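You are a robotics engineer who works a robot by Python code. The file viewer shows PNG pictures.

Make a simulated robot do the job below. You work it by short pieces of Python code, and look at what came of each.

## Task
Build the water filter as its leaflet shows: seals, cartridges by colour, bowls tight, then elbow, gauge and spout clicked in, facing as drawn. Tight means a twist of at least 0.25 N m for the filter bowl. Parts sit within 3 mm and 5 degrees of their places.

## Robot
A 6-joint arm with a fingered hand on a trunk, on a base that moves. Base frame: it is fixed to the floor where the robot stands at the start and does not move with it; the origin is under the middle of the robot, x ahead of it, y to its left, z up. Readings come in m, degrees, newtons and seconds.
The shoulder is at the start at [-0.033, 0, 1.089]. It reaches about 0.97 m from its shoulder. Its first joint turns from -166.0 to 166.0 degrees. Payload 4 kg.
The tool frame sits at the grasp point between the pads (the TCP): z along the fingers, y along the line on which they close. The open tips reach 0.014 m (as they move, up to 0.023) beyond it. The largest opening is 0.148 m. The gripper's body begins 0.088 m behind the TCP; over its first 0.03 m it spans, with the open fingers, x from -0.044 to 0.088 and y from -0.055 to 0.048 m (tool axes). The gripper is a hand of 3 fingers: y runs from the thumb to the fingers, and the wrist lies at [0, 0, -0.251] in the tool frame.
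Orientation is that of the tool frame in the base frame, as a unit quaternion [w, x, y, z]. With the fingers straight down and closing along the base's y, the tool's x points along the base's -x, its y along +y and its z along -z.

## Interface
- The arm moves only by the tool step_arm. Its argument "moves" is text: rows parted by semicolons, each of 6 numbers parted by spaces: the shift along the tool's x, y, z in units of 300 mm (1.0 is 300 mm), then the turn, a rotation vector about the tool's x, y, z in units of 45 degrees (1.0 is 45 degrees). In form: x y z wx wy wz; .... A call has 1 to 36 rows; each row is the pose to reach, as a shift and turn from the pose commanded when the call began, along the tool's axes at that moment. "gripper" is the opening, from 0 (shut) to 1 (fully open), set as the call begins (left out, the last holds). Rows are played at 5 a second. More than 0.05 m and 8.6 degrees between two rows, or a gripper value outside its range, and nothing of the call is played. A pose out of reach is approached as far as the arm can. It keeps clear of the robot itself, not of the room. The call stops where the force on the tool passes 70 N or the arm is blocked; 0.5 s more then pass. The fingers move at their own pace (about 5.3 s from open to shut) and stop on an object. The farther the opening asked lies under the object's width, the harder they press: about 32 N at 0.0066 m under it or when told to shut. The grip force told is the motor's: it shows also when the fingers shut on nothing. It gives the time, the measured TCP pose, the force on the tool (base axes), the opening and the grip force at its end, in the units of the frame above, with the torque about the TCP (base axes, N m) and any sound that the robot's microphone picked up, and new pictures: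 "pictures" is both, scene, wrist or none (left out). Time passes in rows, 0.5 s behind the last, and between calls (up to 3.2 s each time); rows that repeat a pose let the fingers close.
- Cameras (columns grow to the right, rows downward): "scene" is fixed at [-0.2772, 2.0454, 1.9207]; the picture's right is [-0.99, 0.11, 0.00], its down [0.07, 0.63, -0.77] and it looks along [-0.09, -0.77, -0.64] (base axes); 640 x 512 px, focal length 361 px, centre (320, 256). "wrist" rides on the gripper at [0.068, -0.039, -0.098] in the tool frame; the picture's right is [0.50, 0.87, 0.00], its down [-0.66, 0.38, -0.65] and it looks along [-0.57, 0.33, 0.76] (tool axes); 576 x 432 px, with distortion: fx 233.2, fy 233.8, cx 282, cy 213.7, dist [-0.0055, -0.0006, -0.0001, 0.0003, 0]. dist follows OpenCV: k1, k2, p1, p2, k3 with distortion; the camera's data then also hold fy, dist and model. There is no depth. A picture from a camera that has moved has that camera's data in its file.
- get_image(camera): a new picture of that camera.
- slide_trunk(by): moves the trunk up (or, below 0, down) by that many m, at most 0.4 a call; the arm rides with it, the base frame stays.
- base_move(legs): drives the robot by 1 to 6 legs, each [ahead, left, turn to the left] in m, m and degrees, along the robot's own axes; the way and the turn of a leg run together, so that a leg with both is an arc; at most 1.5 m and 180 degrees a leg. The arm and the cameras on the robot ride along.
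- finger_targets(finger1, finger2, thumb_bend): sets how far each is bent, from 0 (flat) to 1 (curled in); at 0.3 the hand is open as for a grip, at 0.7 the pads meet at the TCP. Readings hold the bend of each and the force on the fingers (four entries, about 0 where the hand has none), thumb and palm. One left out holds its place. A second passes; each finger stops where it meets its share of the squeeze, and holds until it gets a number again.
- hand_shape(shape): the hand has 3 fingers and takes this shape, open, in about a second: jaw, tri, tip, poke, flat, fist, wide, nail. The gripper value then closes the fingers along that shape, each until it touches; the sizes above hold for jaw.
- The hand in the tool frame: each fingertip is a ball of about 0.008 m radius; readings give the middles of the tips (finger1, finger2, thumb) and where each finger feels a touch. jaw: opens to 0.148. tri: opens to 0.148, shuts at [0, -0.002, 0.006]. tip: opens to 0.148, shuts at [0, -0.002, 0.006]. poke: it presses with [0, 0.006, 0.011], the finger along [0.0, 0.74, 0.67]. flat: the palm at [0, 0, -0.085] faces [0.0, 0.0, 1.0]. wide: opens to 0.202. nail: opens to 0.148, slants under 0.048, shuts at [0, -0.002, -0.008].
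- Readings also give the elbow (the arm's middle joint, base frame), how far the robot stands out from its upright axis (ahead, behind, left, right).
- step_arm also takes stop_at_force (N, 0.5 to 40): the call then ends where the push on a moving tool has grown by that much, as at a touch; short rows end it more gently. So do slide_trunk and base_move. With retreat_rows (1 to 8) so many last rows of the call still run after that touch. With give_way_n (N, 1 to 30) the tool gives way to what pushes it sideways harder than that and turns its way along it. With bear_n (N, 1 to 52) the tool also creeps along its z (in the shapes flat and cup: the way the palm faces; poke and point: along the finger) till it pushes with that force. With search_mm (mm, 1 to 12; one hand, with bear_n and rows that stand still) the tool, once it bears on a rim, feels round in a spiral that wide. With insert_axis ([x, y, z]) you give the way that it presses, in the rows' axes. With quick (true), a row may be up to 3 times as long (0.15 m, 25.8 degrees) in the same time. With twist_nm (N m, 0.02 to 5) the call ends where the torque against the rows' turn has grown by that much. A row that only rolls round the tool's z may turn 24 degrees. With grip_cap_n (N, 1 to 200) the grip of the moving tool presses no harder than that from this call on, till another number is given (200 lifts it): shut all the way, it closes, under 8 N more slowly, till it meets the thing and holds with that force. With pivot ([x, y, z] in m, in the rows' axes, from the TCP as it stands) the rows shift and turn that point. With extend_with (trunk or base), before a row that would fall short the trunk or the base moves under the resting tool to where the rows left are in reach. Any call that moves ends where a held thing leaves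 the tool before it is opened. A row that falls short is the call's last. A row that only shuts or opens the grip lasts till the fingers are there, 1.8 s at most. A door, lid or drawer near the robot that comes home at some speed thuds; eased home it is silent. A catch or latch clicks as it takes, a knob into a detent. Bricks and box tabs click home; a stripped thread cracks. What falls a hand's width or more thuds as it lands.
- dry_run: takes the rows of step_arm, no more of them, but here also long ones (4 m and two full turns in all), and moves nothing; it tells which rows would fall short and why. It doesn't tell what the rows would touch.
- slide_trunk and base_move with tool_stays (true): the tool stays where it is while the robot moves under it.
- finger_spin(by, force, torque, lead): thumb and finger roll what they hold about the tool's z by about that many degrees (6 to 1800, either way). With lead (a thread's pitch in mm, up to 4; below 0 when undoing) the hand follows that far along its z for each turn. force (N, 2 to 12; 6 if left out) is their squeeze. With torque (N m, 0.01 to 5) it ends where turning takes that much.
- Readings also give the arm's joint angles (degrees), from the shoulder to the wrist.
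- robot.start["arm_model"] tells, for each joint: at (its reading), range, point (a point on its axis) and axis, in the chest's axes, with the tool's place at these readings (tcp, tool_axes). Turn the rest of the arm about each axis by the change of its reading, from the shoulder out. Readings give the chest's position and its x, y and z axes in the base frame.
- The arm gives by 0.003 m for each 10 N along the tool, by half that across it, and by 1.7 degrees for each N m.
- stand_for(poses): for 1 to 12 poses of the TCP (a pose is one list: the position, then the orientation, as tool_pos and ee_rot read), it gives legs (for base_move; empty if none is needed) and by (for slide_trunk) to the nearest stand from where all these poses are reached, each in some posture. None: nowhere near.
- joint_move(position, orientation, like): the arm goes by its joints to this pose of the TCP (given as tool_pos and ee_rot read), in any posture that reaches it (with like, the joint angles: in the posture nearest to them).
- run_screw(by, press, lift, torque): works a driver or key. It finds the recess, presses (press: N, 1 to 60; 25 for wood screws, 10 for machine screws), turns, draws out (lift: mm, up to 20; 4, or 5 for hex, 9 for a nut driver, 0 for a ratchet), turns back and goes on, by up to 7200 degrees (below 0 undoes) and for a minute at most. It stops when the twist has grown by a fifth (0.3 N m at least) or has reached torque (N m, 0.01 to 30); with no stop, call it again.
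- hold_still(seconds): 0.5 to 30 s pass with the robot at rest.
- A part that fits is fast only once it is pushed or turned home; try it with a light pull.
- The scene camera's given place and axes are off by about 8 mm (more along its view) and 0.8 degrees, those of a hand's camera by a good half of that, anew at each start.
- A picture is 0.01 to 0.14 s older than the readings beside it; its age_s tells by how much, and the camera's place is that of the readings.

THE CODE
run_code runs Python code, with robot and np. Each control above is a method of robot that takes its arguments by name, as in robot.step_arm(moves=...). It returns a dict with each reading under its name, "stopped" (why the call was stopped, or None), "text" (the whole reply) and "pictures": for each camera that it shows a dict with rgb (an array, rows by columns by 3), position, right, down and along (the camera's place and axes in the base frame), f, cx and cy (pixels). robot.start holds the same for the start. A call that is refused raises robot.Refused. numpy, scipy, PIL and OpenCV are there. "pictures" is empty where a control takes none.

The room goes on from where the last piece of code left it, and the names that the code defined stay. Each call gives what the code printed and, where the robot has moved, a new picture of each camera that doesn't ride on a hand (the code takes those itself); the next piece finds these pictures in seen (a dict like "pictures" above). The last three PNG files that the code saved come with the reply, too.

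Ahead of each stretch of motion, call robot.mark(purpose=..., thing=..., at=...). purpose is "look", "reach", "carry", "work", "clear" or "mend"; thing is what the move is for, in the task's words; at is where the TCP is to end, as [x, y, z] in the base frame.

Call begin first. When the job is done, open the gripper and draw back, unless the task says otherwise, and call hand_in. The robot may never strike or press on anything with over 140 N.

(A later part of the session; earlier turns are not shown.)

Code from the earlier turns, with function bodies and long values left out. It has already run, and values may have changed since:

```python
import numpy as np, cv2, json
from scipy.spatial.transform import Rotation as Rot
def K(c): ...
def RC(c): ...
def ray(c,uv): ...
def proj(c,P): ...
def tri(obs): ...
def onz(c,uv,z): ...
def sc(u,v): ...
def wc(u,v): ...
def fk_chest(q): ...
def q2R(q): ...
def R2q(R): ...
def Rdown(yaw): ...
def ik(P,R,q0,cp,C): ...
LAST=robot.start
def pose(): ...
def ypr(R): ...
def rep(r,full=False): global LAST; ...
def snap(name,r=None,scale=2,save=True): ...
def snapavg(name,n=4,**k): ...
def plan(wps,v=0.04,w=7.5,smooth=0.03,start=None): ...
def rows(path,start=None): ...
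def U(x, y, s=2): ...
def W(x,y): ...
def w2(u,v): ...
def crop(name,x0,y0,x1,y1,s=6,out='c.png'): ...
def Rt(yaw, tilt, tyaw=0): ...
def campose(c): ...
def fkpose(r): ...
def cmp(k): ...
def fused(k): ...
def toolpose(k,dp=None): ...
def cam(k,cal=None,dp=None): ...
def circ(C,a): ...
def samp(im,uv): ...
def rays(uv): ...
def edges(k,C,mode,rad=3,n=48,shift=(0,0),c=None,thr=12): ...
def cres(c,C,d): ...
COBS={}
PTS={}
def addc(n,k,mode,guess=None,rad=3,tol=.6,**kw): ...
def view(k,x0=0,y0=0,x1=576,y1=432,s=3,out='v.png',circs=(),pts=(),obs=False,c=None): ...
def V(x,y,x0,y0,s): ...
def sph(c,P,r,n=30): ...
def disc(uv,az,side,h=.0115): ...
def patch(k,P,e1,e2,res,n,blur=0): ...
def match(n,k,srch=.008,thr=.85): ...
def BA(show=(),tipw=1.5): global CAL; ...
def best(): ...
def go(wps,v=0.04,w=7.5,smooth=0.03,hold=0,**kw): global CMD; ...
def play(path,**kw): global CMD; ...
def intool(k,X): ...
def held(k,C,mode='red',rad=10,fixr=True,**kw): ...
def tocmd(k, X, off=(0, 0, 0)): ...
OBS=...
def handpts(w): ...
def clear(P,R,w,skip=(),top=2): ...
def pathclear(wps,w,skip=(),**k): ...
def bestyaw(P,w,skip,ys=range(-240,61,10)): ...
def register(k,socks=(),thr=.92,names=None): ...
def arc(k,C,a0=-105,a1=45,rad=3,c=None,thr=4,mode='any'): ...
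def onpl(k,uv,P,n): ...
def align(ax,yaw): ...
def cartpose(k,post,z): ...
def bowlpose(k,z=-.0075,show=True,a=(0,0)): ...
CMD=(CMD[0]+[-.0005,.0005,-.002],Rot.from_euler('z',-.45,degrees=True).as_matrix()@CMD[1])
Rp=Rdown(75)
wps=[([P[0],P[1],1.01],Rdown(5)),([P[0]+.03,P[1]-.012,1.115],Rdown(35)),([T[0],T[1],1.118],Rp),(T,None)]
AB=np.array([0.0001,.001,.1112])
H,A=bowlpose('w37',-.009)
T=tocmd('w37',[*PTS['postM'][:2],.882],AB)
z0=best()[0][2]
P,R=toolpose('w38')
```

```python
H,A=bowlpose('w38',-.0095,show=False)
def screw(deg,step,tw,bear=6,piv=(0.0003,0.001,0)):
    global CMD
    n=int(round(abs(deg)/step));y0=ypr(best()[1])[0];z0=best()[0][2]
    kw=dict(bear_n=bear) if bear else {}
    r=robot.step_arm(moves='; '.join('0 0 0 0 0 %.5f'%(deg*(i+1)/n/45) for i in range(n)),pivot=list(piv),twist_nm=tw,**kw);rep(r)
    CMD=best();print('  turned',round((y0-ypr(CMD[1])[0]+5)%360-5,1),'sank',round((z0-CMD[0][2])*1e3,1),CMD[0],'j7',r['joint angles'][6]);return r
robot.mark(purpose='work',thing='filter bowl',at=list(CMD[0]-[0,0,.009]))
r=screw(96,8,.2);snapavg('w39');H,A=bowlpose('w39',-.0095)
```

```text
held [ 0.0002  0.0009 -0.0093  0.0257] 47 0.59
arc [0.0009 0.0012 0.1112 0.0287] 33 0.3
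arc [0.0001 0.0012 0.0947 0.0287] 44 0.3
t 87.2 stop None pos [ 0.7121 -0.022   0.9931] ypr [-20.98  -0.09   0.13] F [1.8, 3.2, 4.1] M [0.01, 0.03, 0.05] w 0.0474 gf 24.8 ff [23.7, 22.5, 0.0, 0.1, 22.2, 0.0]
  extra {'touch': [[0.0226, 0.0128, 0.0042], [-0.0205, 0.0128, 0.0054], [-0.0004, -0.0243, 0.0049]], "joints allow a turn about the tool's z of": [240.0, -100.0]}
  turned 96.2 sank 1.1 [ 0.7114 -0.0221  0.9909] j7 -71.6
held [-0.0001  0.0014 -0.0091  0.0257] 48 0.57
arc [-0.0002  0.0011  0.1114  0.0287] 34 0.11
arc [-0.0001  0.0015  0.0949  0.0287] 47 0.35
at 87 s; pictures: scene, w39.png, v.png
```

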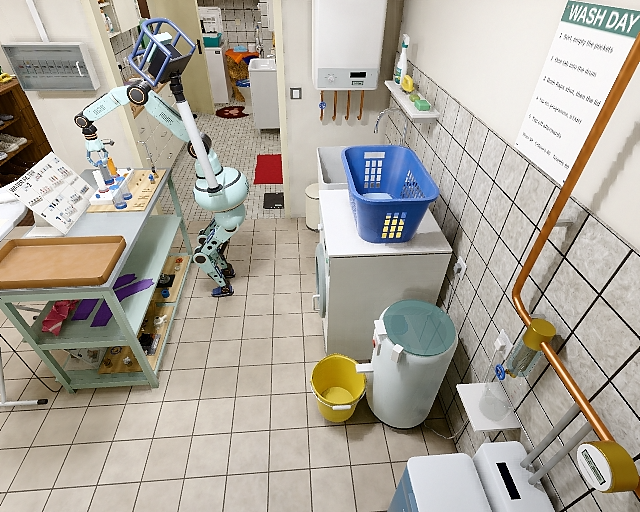

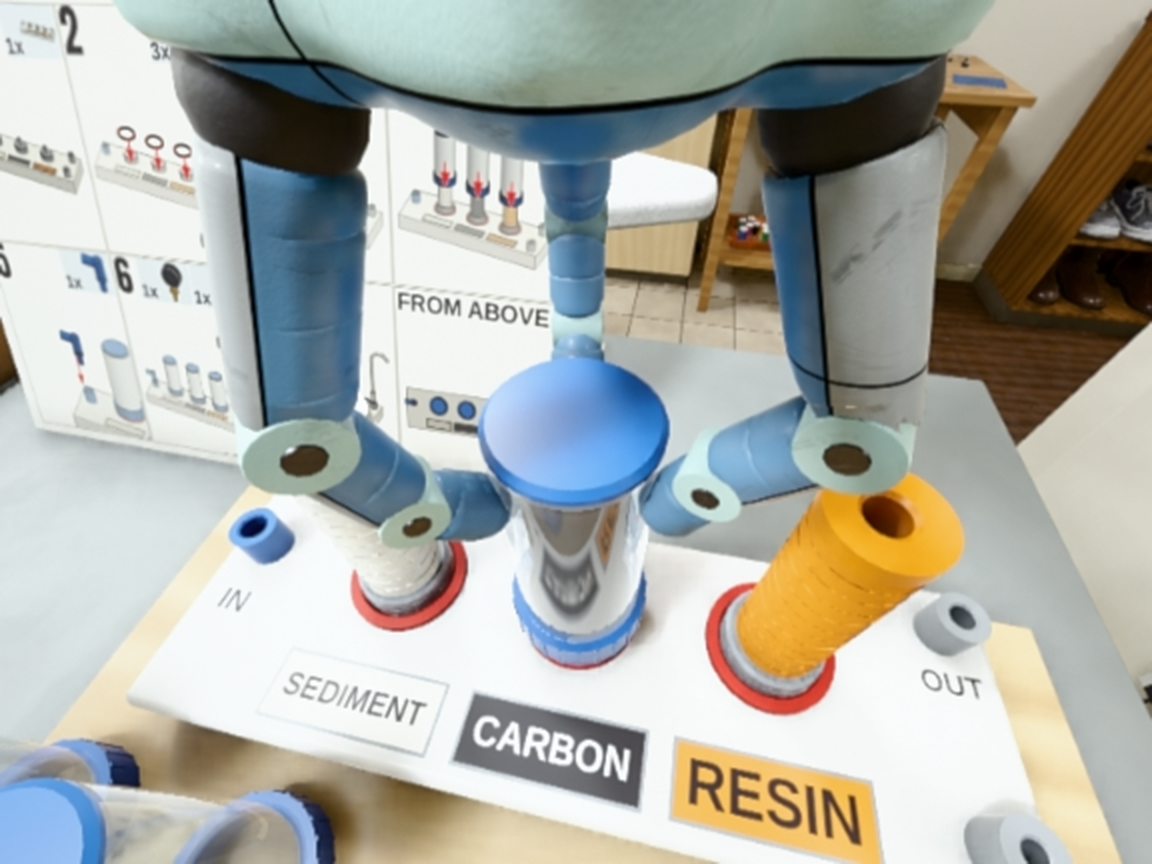

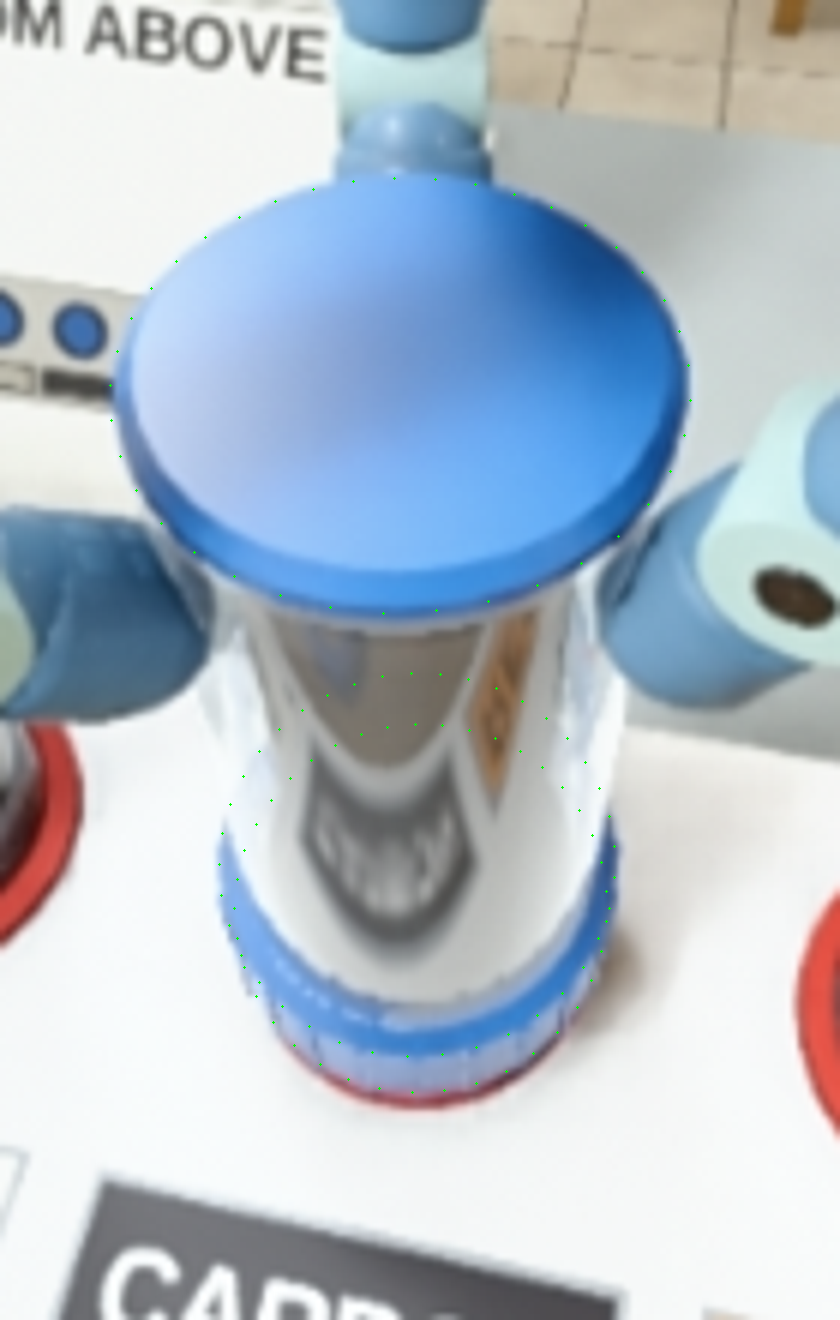

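```python
def screw(deg,step,tw,bear=6,piv=(0.0003,0.001,0),shift=(0,0,0)):
    global CMD
    n=int(round(abs(deg)/step));y0=ypr(best()[1])[0];z0=best()[0][2];s=CMD[1].T@np.array(shift)/.3
    kw=dict(bear_n=bear) if bear else {}
    r=robot.step_arm(moves='; '.join('%.5f %.5f %.5f 0 0 %.5f'%(*(s*min(1,(i+1)/3)),deg*(i+1)/n/45) for i in range(n)),pivot=list(piv),twist_nm=tw,**kw);rep(r)
    CMD=best();print('  turned',round((y0-ypr(CMD[1])[0]+5)%360-5,1),'sank',round((z0-CMD[0][2])*1e3,1),CMD[0],'j7',r['joint angles'][6]);return r
r=screw(238,8,.2,shift=(.0003,.0005,0));snapavg('w40');H,A=bowlpose('w40',-.0095)
```

```text
t 93.7 stop None pos [ 0.7139 -0.0217  0.9901] ypr [101.03   0.03  -0.32] F [-1.8, 0.8, 3.7] M [0.06, -0.03, 0.04] w 0.0475 gf 25.1 ff [22.0, 22.6, 0.0, 0.0, 22.8, 0.1]
  extra {'touch': [[0.0206, 0.0122, 0.0043], [-0.0222, 0.0116, 0.0047], [-0.0003, -0.0239, 0.005]], "joints allow a turn about the tool's z of": [0.0, -340.0]}
  turned 238.0 sank 1.7 [ 0.7122 -0.0215  0.9893] j7 166.5
held [ 0.0006  0.0001 -0.01    0.0257] 47 0.53
arc [0.0005 0.0011 0.1105 0.0287] 37 0.2
arc [-0.0001  0.001   0.094   0.0287] 45 0.43
at 94 s; pictures: scene, w40.png, v.png
```

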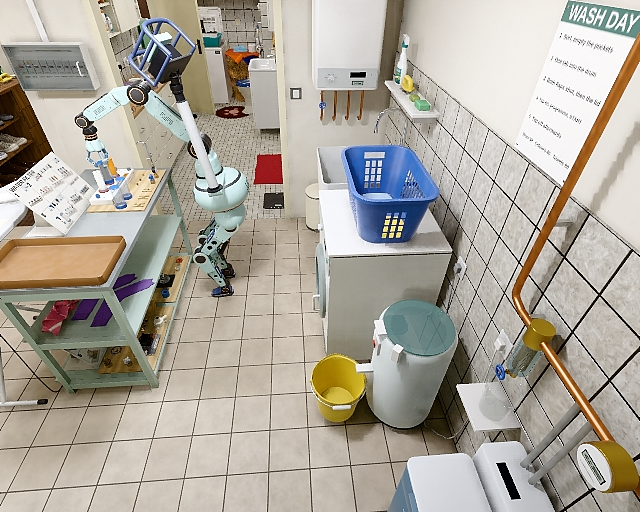

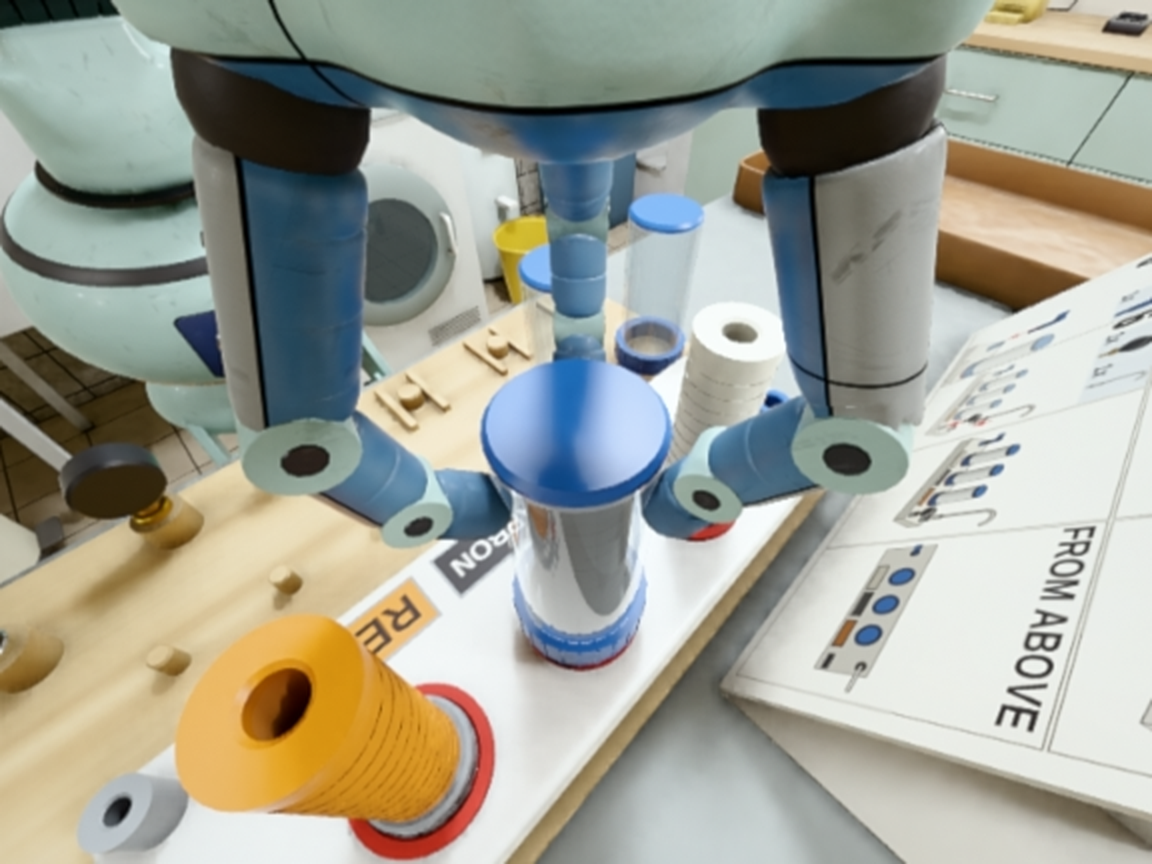

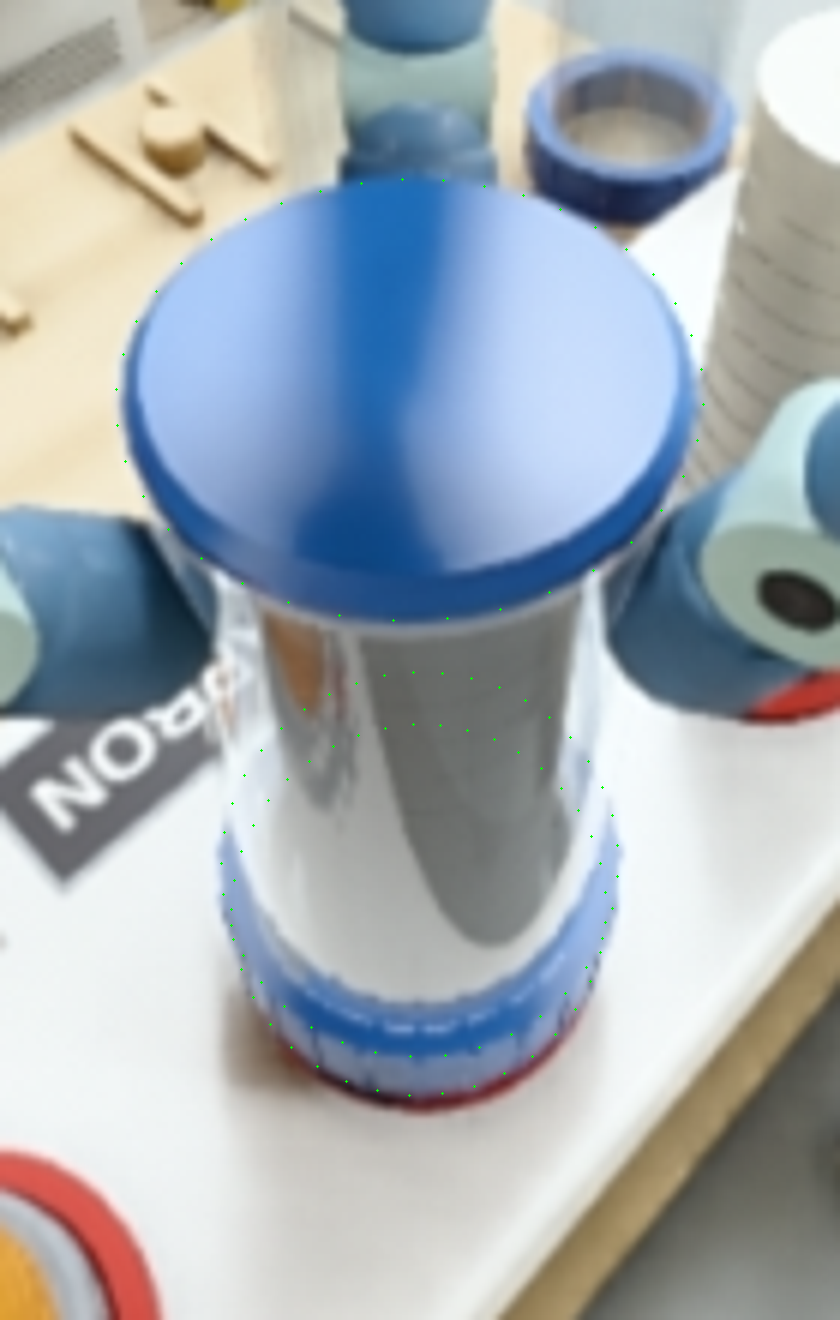

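```python
def rewind(deg,XY,cap=12,lift=0,op=.42,z=None):
    global CMD
    P,R=CMD;y=ypr(R)[0];T=np.r_[XY,P[2] if z is None else z];n=int(np.ceil(deg/23.5))
    Rl=Rdown(y)
    path=[((P+T)/2+[0,0,.001],Rl),(T+[0,0,.001],Rl)]
    if lift: path+=[(T+[0,0,lift],Rl)]
    path+=[(path[-1][0],Rdown(y+deg*(i+1)/n)) for i in range(n)]
    path+=[(T,path[-1][1])]
    play(path,gripper=op)
def regrip(cap=12): return play([CMD]*2,gripper=.25,grip_cap_n=cap)
rewind(332,PTS['postM'][:2]-[.0005,0]);snapavg('w41');H,A=bowlpose('w41',-.009)
```

```text
t 97.4 stop None pos [ 0.7143 -0.0198  0.9878] ypr [73.17  0.46  0.34] F [-0.1, 0.6, -0.7] M [-0.01, 0.0, 0.01] w 0.0614 gf 0.1 ff [0.0, 0.0, 0.0, 0.0, 0.0, 0.0]
  extra {"joints allow a turn about the tool's z of": [330.0, 0.0]}
  best [ 0.7134 -0.0206  0.9868] best-cmd [ 0.9  0.3 -2.4] [-0.29  0.44  0.16]
held [ 0.0016  0.0015 -0.0125  0.0257] 47 0.61
arc [0.0007 0.0011 0.108  0.0287] 33 0.39
arc [0.0001 0.0011 0.0915 0.0287] 46 0.23
at 97 s; pictures: scene, w41.png, v.png
```

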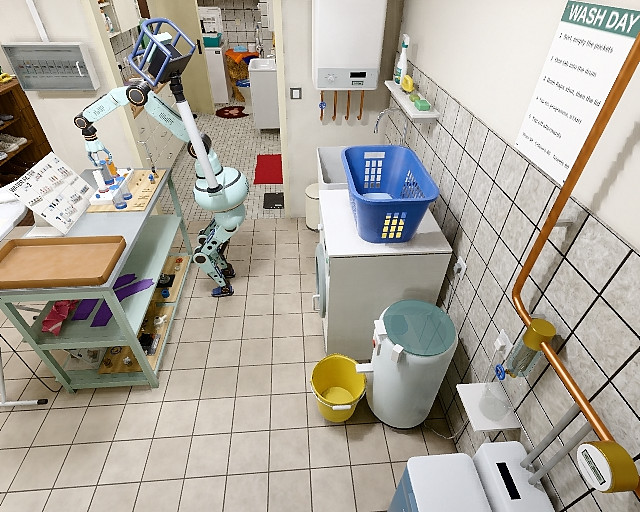

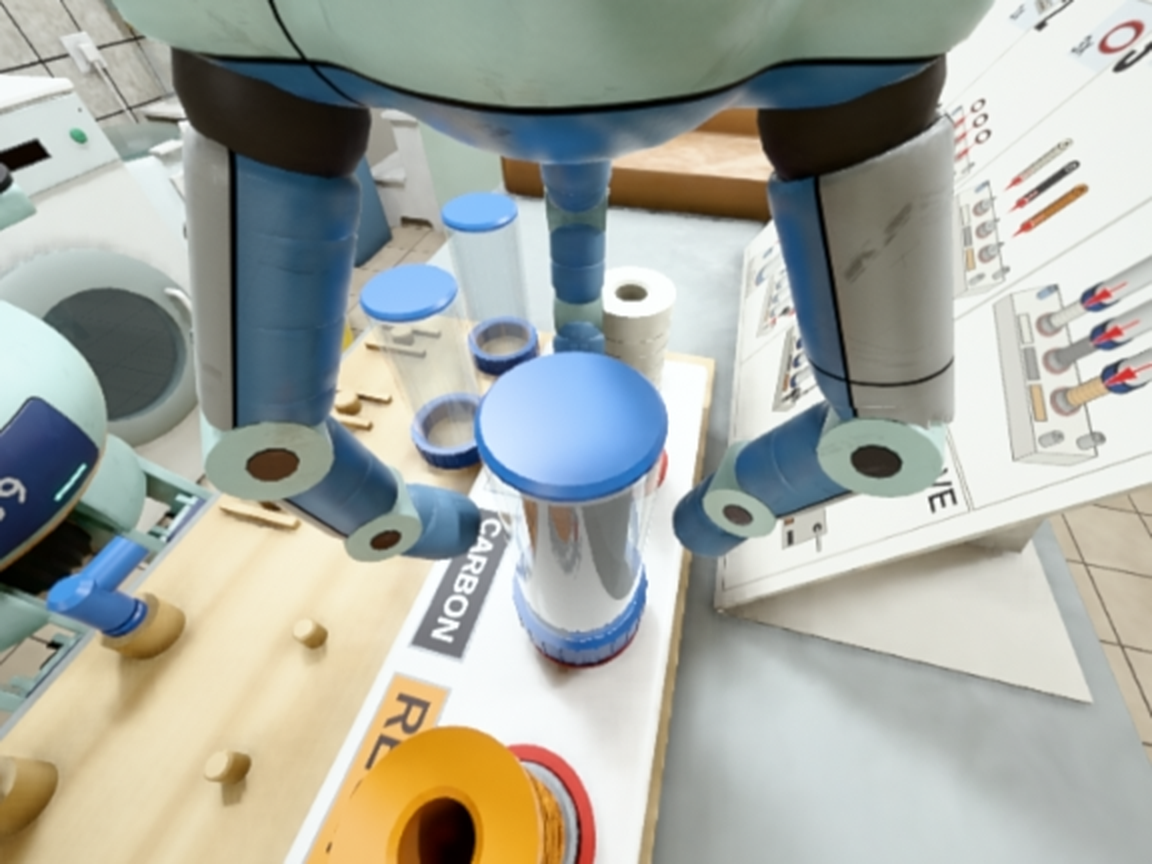

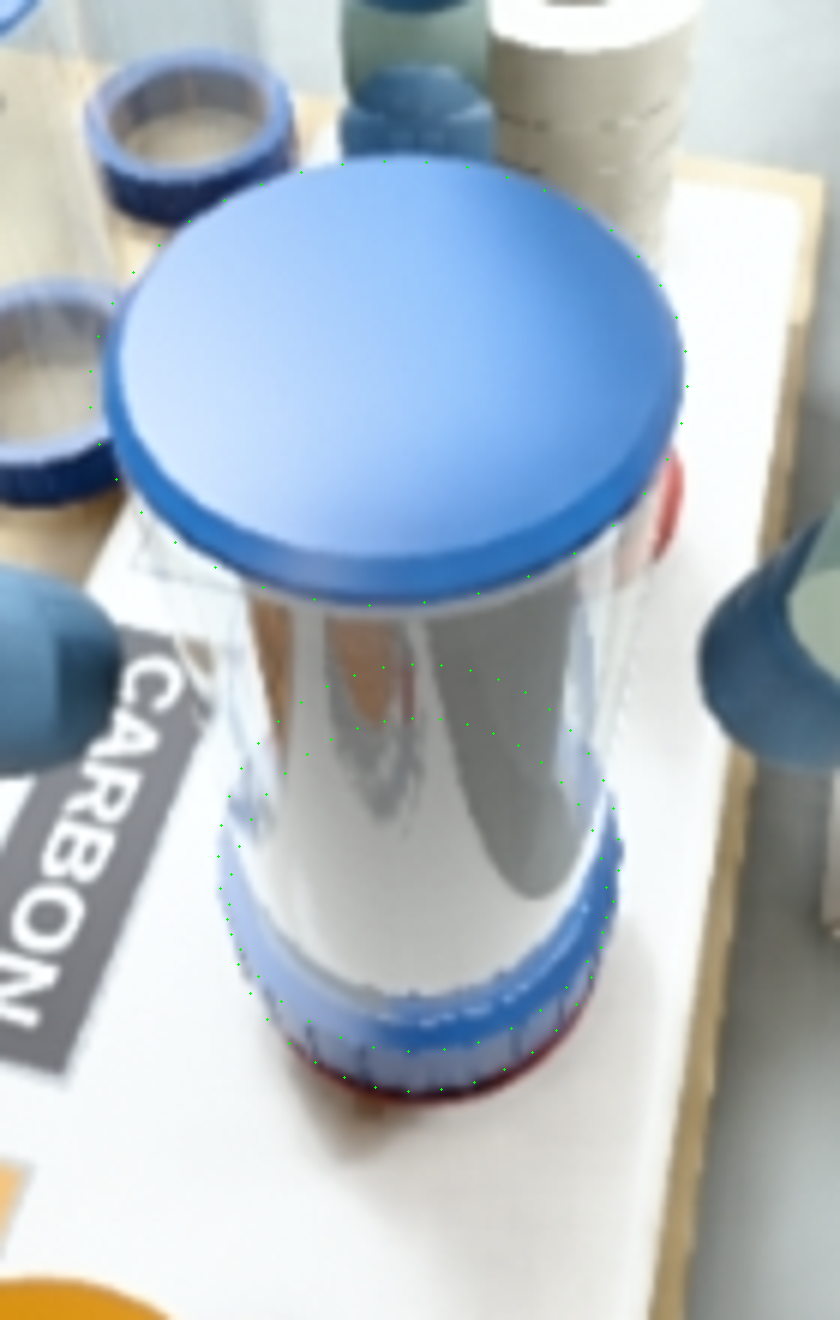

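```python
CMD=toolpose('w41');T=CMD[0]+CMD[1]@[.0007,.0008,0]+[0,0,.002]
r=play([(T,Rdown(73.5))]*3,gripper=.25,grip_cap_n=14)
r=screw(332,12,.2,bear=4,piv=(0,0,0));snapavg('w42');H,A=bowlpose('w42',-.0095,show=False)
```

```text
t 98.8 stop None pos [ 0.7124 -0.0217  0.9888] ypr [73.58 -0.25 -0.05] F [-0.5, -0.1, -2.9] M [0.02, -0.01, -0.01] w 0.0448 gf 14.2 ff [11.5, 12.1, 0.1, 0.2, 11.6, 0.0]
  extra {'mean force': [0.5, -0.24, -0.54], 'touch': [[0.0222, 0.0129, 0.0062], [-0.021, 0.0117, 0.0056], [0.0008, -0.024, 0.005]], "joints allow a turn about the tool's z of": [330.0, 0.0]}
  best [ 0.7123 -0.0211  0.9877] best-cmd [-0.2  0.1 -1.1] [ 0.23 -0.1   0.03]
t 104.9 stop None pos [ 0.713  -0.0197  0.9859] ypr [101.29  -0.45  -0.37] F [-2.9, 0.0, 3.5] M [0.01, 0.0, 0.05] w 0.0457 gf 14.4 ff [13.8, 12.3, 0.0, 0.1, 11.8, 0.0]
  extra {'touch': [[0.0225, 0.0121, 0.0052], [-0.0214, 0.0115, 0.005], [0.0002, -0.0243, 0.005]], "joints allow a turn about the tool's z of": [0.0, -330.0]}
  turned 332.2 sank 3.5 [ 0.7123 -0.0204  0.9842] j7 165.8
held [ 0.0007  0.0001 -0.0124  0.0257] 45 0.5
arc [0.0013 0.0016 0.1081 0.0287] 37 0.11
arc [0.001  0.0016 0.0916 0.0287] 44 0.32
at 105 s; pictures: scene, w42.png
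```

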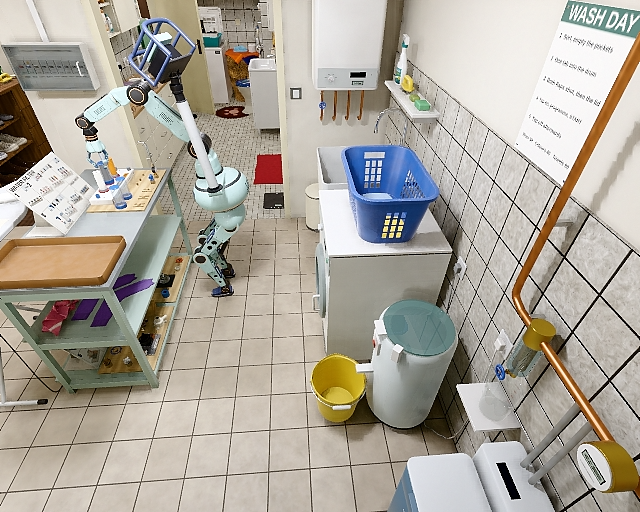

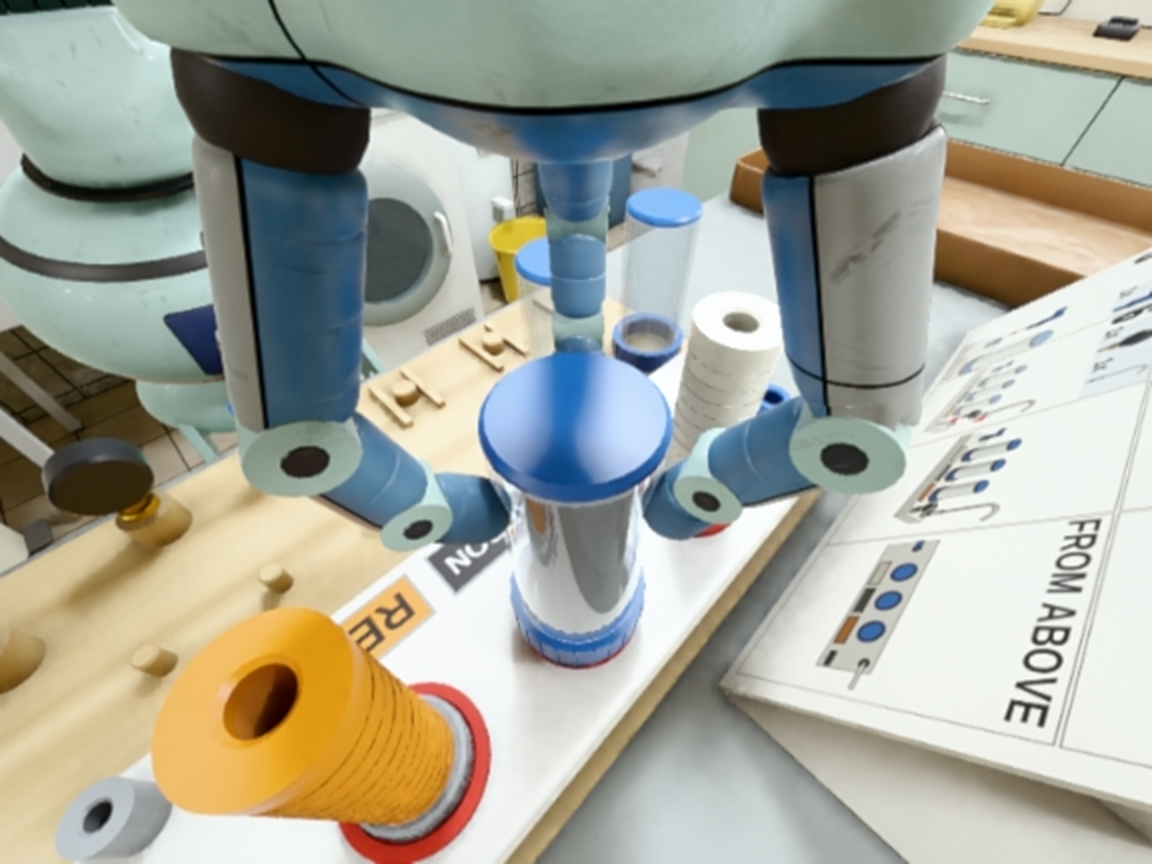

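```python
def screw(deg,step,tw,bear=4,piv=(0,0,0),shift=(0,0,0),lead=0):
    global CMD
    n=int(np.ceil(abs(deg)/step));P,R=CMD;b=best();y0=ypr(b[1])[0];z0=b[0][2];s=R.T@np.array(shift)/.3
    kw=dict(bear_n=bear) if bear else {}
    if any(piv): kw['pivot']=list(piv)
    r=robot.step_arm(moves='; '.join('%.5f %.5f %.5f 0 0 %.5f'%(*(s*min(1,(i+1)/3)),deg*(i+1)/n/45) for i in range(n)),twist_nm=tw,**kw);rep(r)
    b=best();t=(y0-ypr(b[1])[0]+5)%360-5
    R2=R@Rot.from_euler('z',t if r['stopped'] else deg,degrees=True).as_matrix();P2=P+shift+R@piv-R2@piv;P2[2]=b[0][2]-.0003*r['wrist_force'][2]
    CMD=(P2,R2);print('  turned',round(t,1),'sank',round((z0-b[0][2])*1e3,1),b[0],'j7',r['joint angles'][6]);r['turned']=t;return r
CMD=(np.r_[T[:2],.9832],Rdown(73.5-332))
def again(k,deg=332,cap=14,**kw):
    rewind(deg,CMD[0][:2],**kw);snapavg(k,n=2,save=False);H,A=bowlpose(k,-.01,show=False);print('rim z',toolpose(k)[0][2]-H[2])
    play([CMD]*2,gripper=.25,grip_cap_n=cap)
again('w43',z=.9865)
r=screw(332,14,.2);snapavg('w44');H,A=bowlpose('w44',-.0095,show=False);print('rim z',toolpose('w44')[0][2]-H[2])
```

```text
t 109.4 stop None pos [ 0.713  -0.0198  0.986 ] ypr [73.42 -0.48  0.07] F [0.6, 0.2, -0.2] M [0.02, -0.03, -0.03] w 0.0627 gf 0.1 ff [0.0, 0.1, 0.0, 0.0, 0.1, 0.0]
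  extra {"joints allow a turn about the tool's z of": [330.0, 0.0]}
  best [ 0.7121 -0.0208  0.9844] best-cmd [-0.4  0.3 -2.1] [ 0.51 -0.15 -0.15]
held [ 0.0008  0.0007 -0.0118  0.0257] 47 0.51
arc [0.0014 0.0007 0.1087 0.0287] 36 0.26
arc [0.0012 0.0009 0.0922 0.0287] 46 0.35
rim z 0.9961887234042559
t 110.8 stop None pos [ 0.7124 -0.021   0.9849] ypr [73.33 -0.48  0.07] F [-0.8, -0.3, -0.1] M [0.0, 0.01, -0.04] w 0.0466 gf 13.9 ff [12.1, 12.0, 0.1, 0.0, 11.6, 0.0]
  extra {'mean force': [-0.02, 0.15, 0.11], 'touch': [[0.022, 0.0121, 0.0053], [-0.0212, 0.0127, 0.0046], [0.0001, -0.0252, 0.0052]], "joints allow a turn about the tool's z of": [330.0, 0.0]}
  best [ 0.7117 -0.0214  0.983 ] best-cmd [-0.8 -0.3 -3.5] [ 0.47 -0.09 -0.22]
t 116.1 stop None pos [ 0.7118 -0.02    0.9824] ypr [101.2   -0.11  -0.5 ] F [-3.5, 0.6, 2.5] M [0.01, 0.02, 0.06] w 0.0474 gf 13.6 ff [13.0, 12.1, 0.0, 0.0, 11.1, 0.1]
  extra {'touch': [[0.0224, 0.0122, 0.0053], [-0.02, 0.0117, 0.0052], [0.0001, -0.0253, 0.0044]], "joints allow a turn about the tool's z of": [0.0, -330.0]}
  turned 332.1 sank 2.4 [ 0.7117 -0.021   0.9805] j7 166.0
held [ 0.0006 -0.0005 -0.0144  0.0257] 45 0.48
arc [0.0005 0.0014 0.1061 0.0287] 37 0.2
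arc [0.0004 0.0013 0.0896 0.0287] 47 0.31
rim z 0.9947683131816603
at 116 s; pictures: scene, w44.png
```

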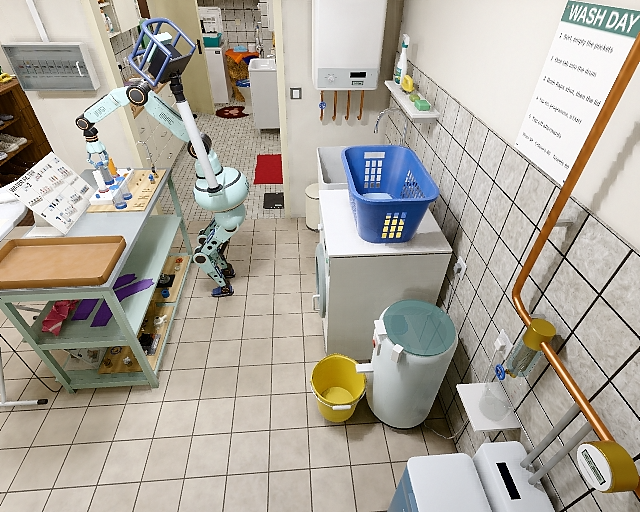

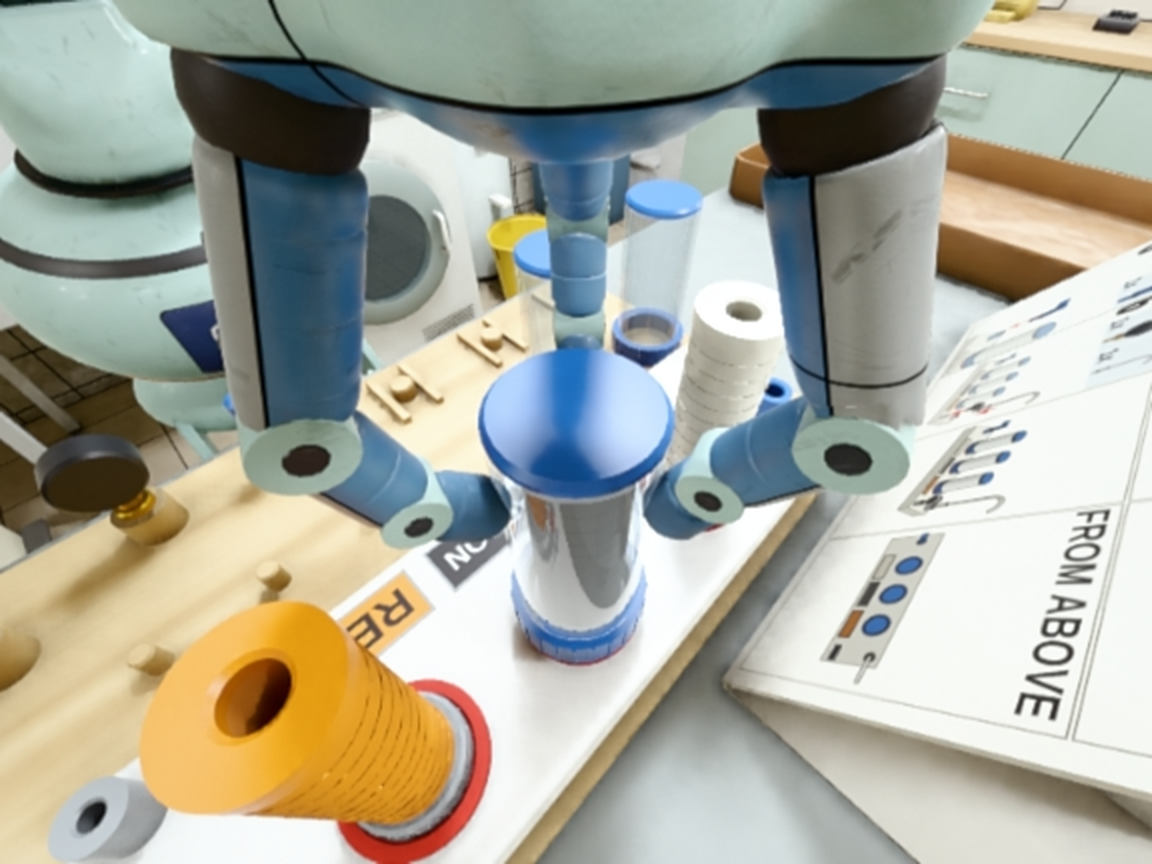

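```python
CMD=(CMD[0]-[0,0,.002],Rot.from_euler('x',.3,degrees=True).as_matrix()@CMD[1])
again('w45',z=.9865)
r=screw(332,10,.2);snapavg('w46');H,A=bowlpose('w46',-.0095,show=False);print('rim z',toolpose('w46')[0][2]-H[2]);print(r['text'])
```

```text
t 119.9 stop None pos [ 0.7124 -0.0216  0.9882] ypr [73.65  0.16 -0.02] F [0.0, 0.5, -0.7] M [0.03, 0.03, -0.01] w 0.0629 gf 0.0 ff [0.1, 0.1, 0.0, 0.0, 0.0, 0.1]
  extra {"joints allow a turn about the tool's z of": [330.0, 0.0]}
  best [ 0.7121 -0.0214  0.9873] best-cmd [-0.5 -0.3  0.8] [-0.13 -0.03  0.16]
held [-0.0063  0.0045  0.0001  0.0257] 47 0.2
arc [-0.0012  0.0016  0.1206  0.0287] 35 0.18
arc [-0.0005  0.0021  0.1041  0.0287] 41 0.53
rim z 0.9872827914832906
t 120.9 stop None pos [ 0.7114 -0.0212  0.987 ] ypr [73.33  0.09  0.07] F [-0.6, 0.2, -0.7] M [0.0, -0.02, -0.07] w 0.0472 gf 14.3 ff [11.6, 11.1, 0.0, 0.1, 11.2, 0.0]
  extra {'mean force': [-0.24, -0.22, 0.1], 'touch': [[0.0221, 0.0113, 0.0043], [-0.0218, 0.0124, 0.005], [-0.0011, -0.0249, 0.0059]], "joints allow a turn about the tool's z of": [330.0, 0.0]}
  best [ 0.7116 -0.0212  0.9865] best-cmd [-1.  -0.1  0. ] [-0.09 -0.   -0.15]
t 123.8 stop stopped in row 13: the torque grew by the amount asked; the commanded pose is now the measured one pos [ 0.7122 -0.0201  0.9873] ypr [-31.21  -0.08   0.14] F [-1.5, 0.6, 1.4] M [-0.02, -0.05, 0.07] w 0.0484 gf 14.0 ff [10.9, 12.1, 0.1, 0.0, 12.1, 0.0]
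  extra {'touch': [[0.0216, 0.0109, 0.0043], [-0.0203, 0.0126, 0.0054], [0.0004, -0.0253, 0.005]], "joints allow a turn about the tool's z of": [230.0, -110.0], 'stopped in row 13': 'the torque grew by the amount asked; the commanded pose is now the measured one'}
  turned 104.5 sank 1.6 [ 0.7115 -0.0206  0.9849] j7 -61.5
held [-0.0001  0.0001 -0.0068  0.0257] 48 0.52
arc [ 0.0001 -0.0002  0.1137  0.0287] 29 0.17
arc [-0.      0.0002  0.0972  0.0287] 46 0.2
rim z 0.9916949260429377
t: 123.8
tool_pos: [0.7122, -0.0201, 0.9873]
ee_rot: [0.001, 0.269, 0.963, 0.001]
wrist_force: [-1.5, 0.6, 1.4]
moment: [-0.02, -0.05, 0.07]
grip_width: 0.0484
gripper_force: 14.0
shape: jaw
bend: [0.59, 0.59, 0.57]
finger forces: [10.9, 12.1, 0.1, 0.0, 12.1, 0.0]
fingertips: [[0.0262, 0.0141, 0.0052], [-0.0257, 0.0161, 0.0055], [0.0002, -0.03, 0.0049]]
touch: [[0.0216, 0.0109, 0.0043], [-0.0203, 0.0126, 0.0054], [0.0004, -0.0253, 0.005]]
joint angles: [2.4, 25.8, 0.0, 84.5, 0.6, 60.3, -61.5]
elbow: [0.3932, -0.0072, 1.3752]
joints allow a turn about the tool's z of: [230.0, -110.0]
trunk travel left (down, up): [-0.241, 0.076]
robot x, y, heading: [0.1804, 0.0001, -0.0]
stands out: [0.602, 0.297, 0.357, 0.26]
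chest position: [0.1161, -0.0001, 1.0925]
chest axes: [[0.9871, 0.0016, -0.1598], [-0.0016, 1.0, -0.0002], [0.1598, 0.0004, 0.9871]]
stopped in row 13: the torque grew by the amount asked; the commanded pose is now the measured one
at 124 s; pictures: scene, w46.png
```

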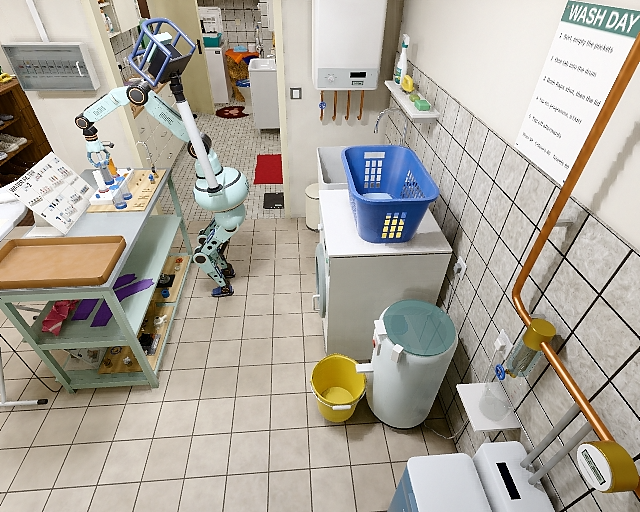

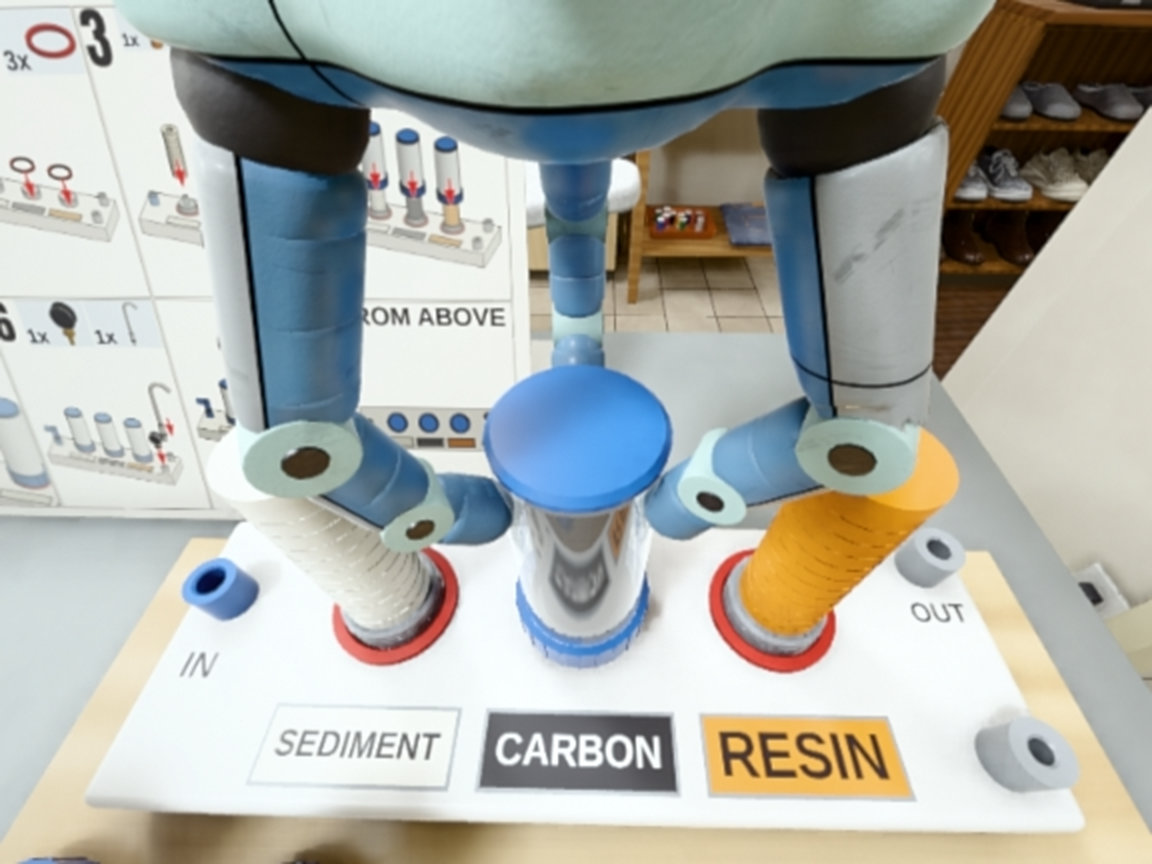

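```python
def tighten(tw=.35,deg=30,step=1.5):
    global CMD
    n=int(deg/step);y0=ypr(best()[1])[0]
    r=robot.step_arm(moves='; '.join('0 0 0 0 0 %.5f'%(deg*(i+1)/n/45) for i in range(n)),twist_nm=tw,gripper=.25,grip_cap_n=25);rep(r)
    CMD=best();print('turned',round((y0-ypr(CMD[1])[0]+5)%360-5,1));return r
r=tighten();snapavg('w47');register('w47',('sockIn','sockOut','sockBar'));H,A=bowlpose('w47',-.007);print('rim z',toolpose('w47')[0][2]-H[2])
```

```text
t 125.4 stop stopped in row 5: the torque grew by the amount asked; the commanded pose is now the measured one pos [ 0.7127 -0.0205  0.9871] ypr [-35.75  -0.18   0.18] F [-0.4, 0.9, 0.8] M [0.02, 0.05, 0.4] w 0.0471 gf 25.1 ff [22.0, 21.4, 0.1, 0.1, 22.3, 0.0]
  extra {'touch': [[0.023, 0.0096, 0.0057], [-0.0202, 0.013, 0.0043], [0.0002, -0.0252, 0.0046]], "joints allow a turn about the tool's z of": [220.0, -110.0], 'stopped in row 5': 'the torque grew by the amount asked; the commanded pose is now the measured one'}
turned 4.6
{'H0': 0.93, 'H1': 0.93, 'H3': 0.97, 'H4': 0.96, 'H5': 0.98, 'H6': 0.97, 'H7': 0.94, 'H8': 0.98, 'H9': 0.93, 'H10': 0.93, 'G1': 0.95, 'G2': 0.98, 'G3': 0.98}
sockIn w47 48 [0.7197 0.1474 0.8859 0.0061] rms 0.13 med 82.3
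sockOut w47 48 [ 0.7265 -0.1889  0.8858  0.005 ] rms 0.10 med 93.3
sockBar w47 48 [ 0.6468 -0.1852  0.8858  0.0042] rms 0.15 med 90.1
w47 dp [ 0.4 -0.3 -0. ] [ 0.05 -0.01 -0.02] res [-0.1  0.5  0.2  0.2 -0.5  0.4 -0.2  0.2 -0.  -0.  -0.3  0.3  0.   0.4  0.  -0.2 -0.  -0.2 -0.  -0.   0.1  0.3 -0.   0.3 -0.   0.7]
held [ 0.0004  0.0002 -0.0069  0.0257] 48 0.42
arc [ 0.0008 -0.0001  0.1136  0.0287] 28 0.23
arc [0.0006 0.0001 0.0971 0.0287] 48 0.25
rim z 0.9924891902544404
at 125 s; pictures: scene, w47.png, v.png
```

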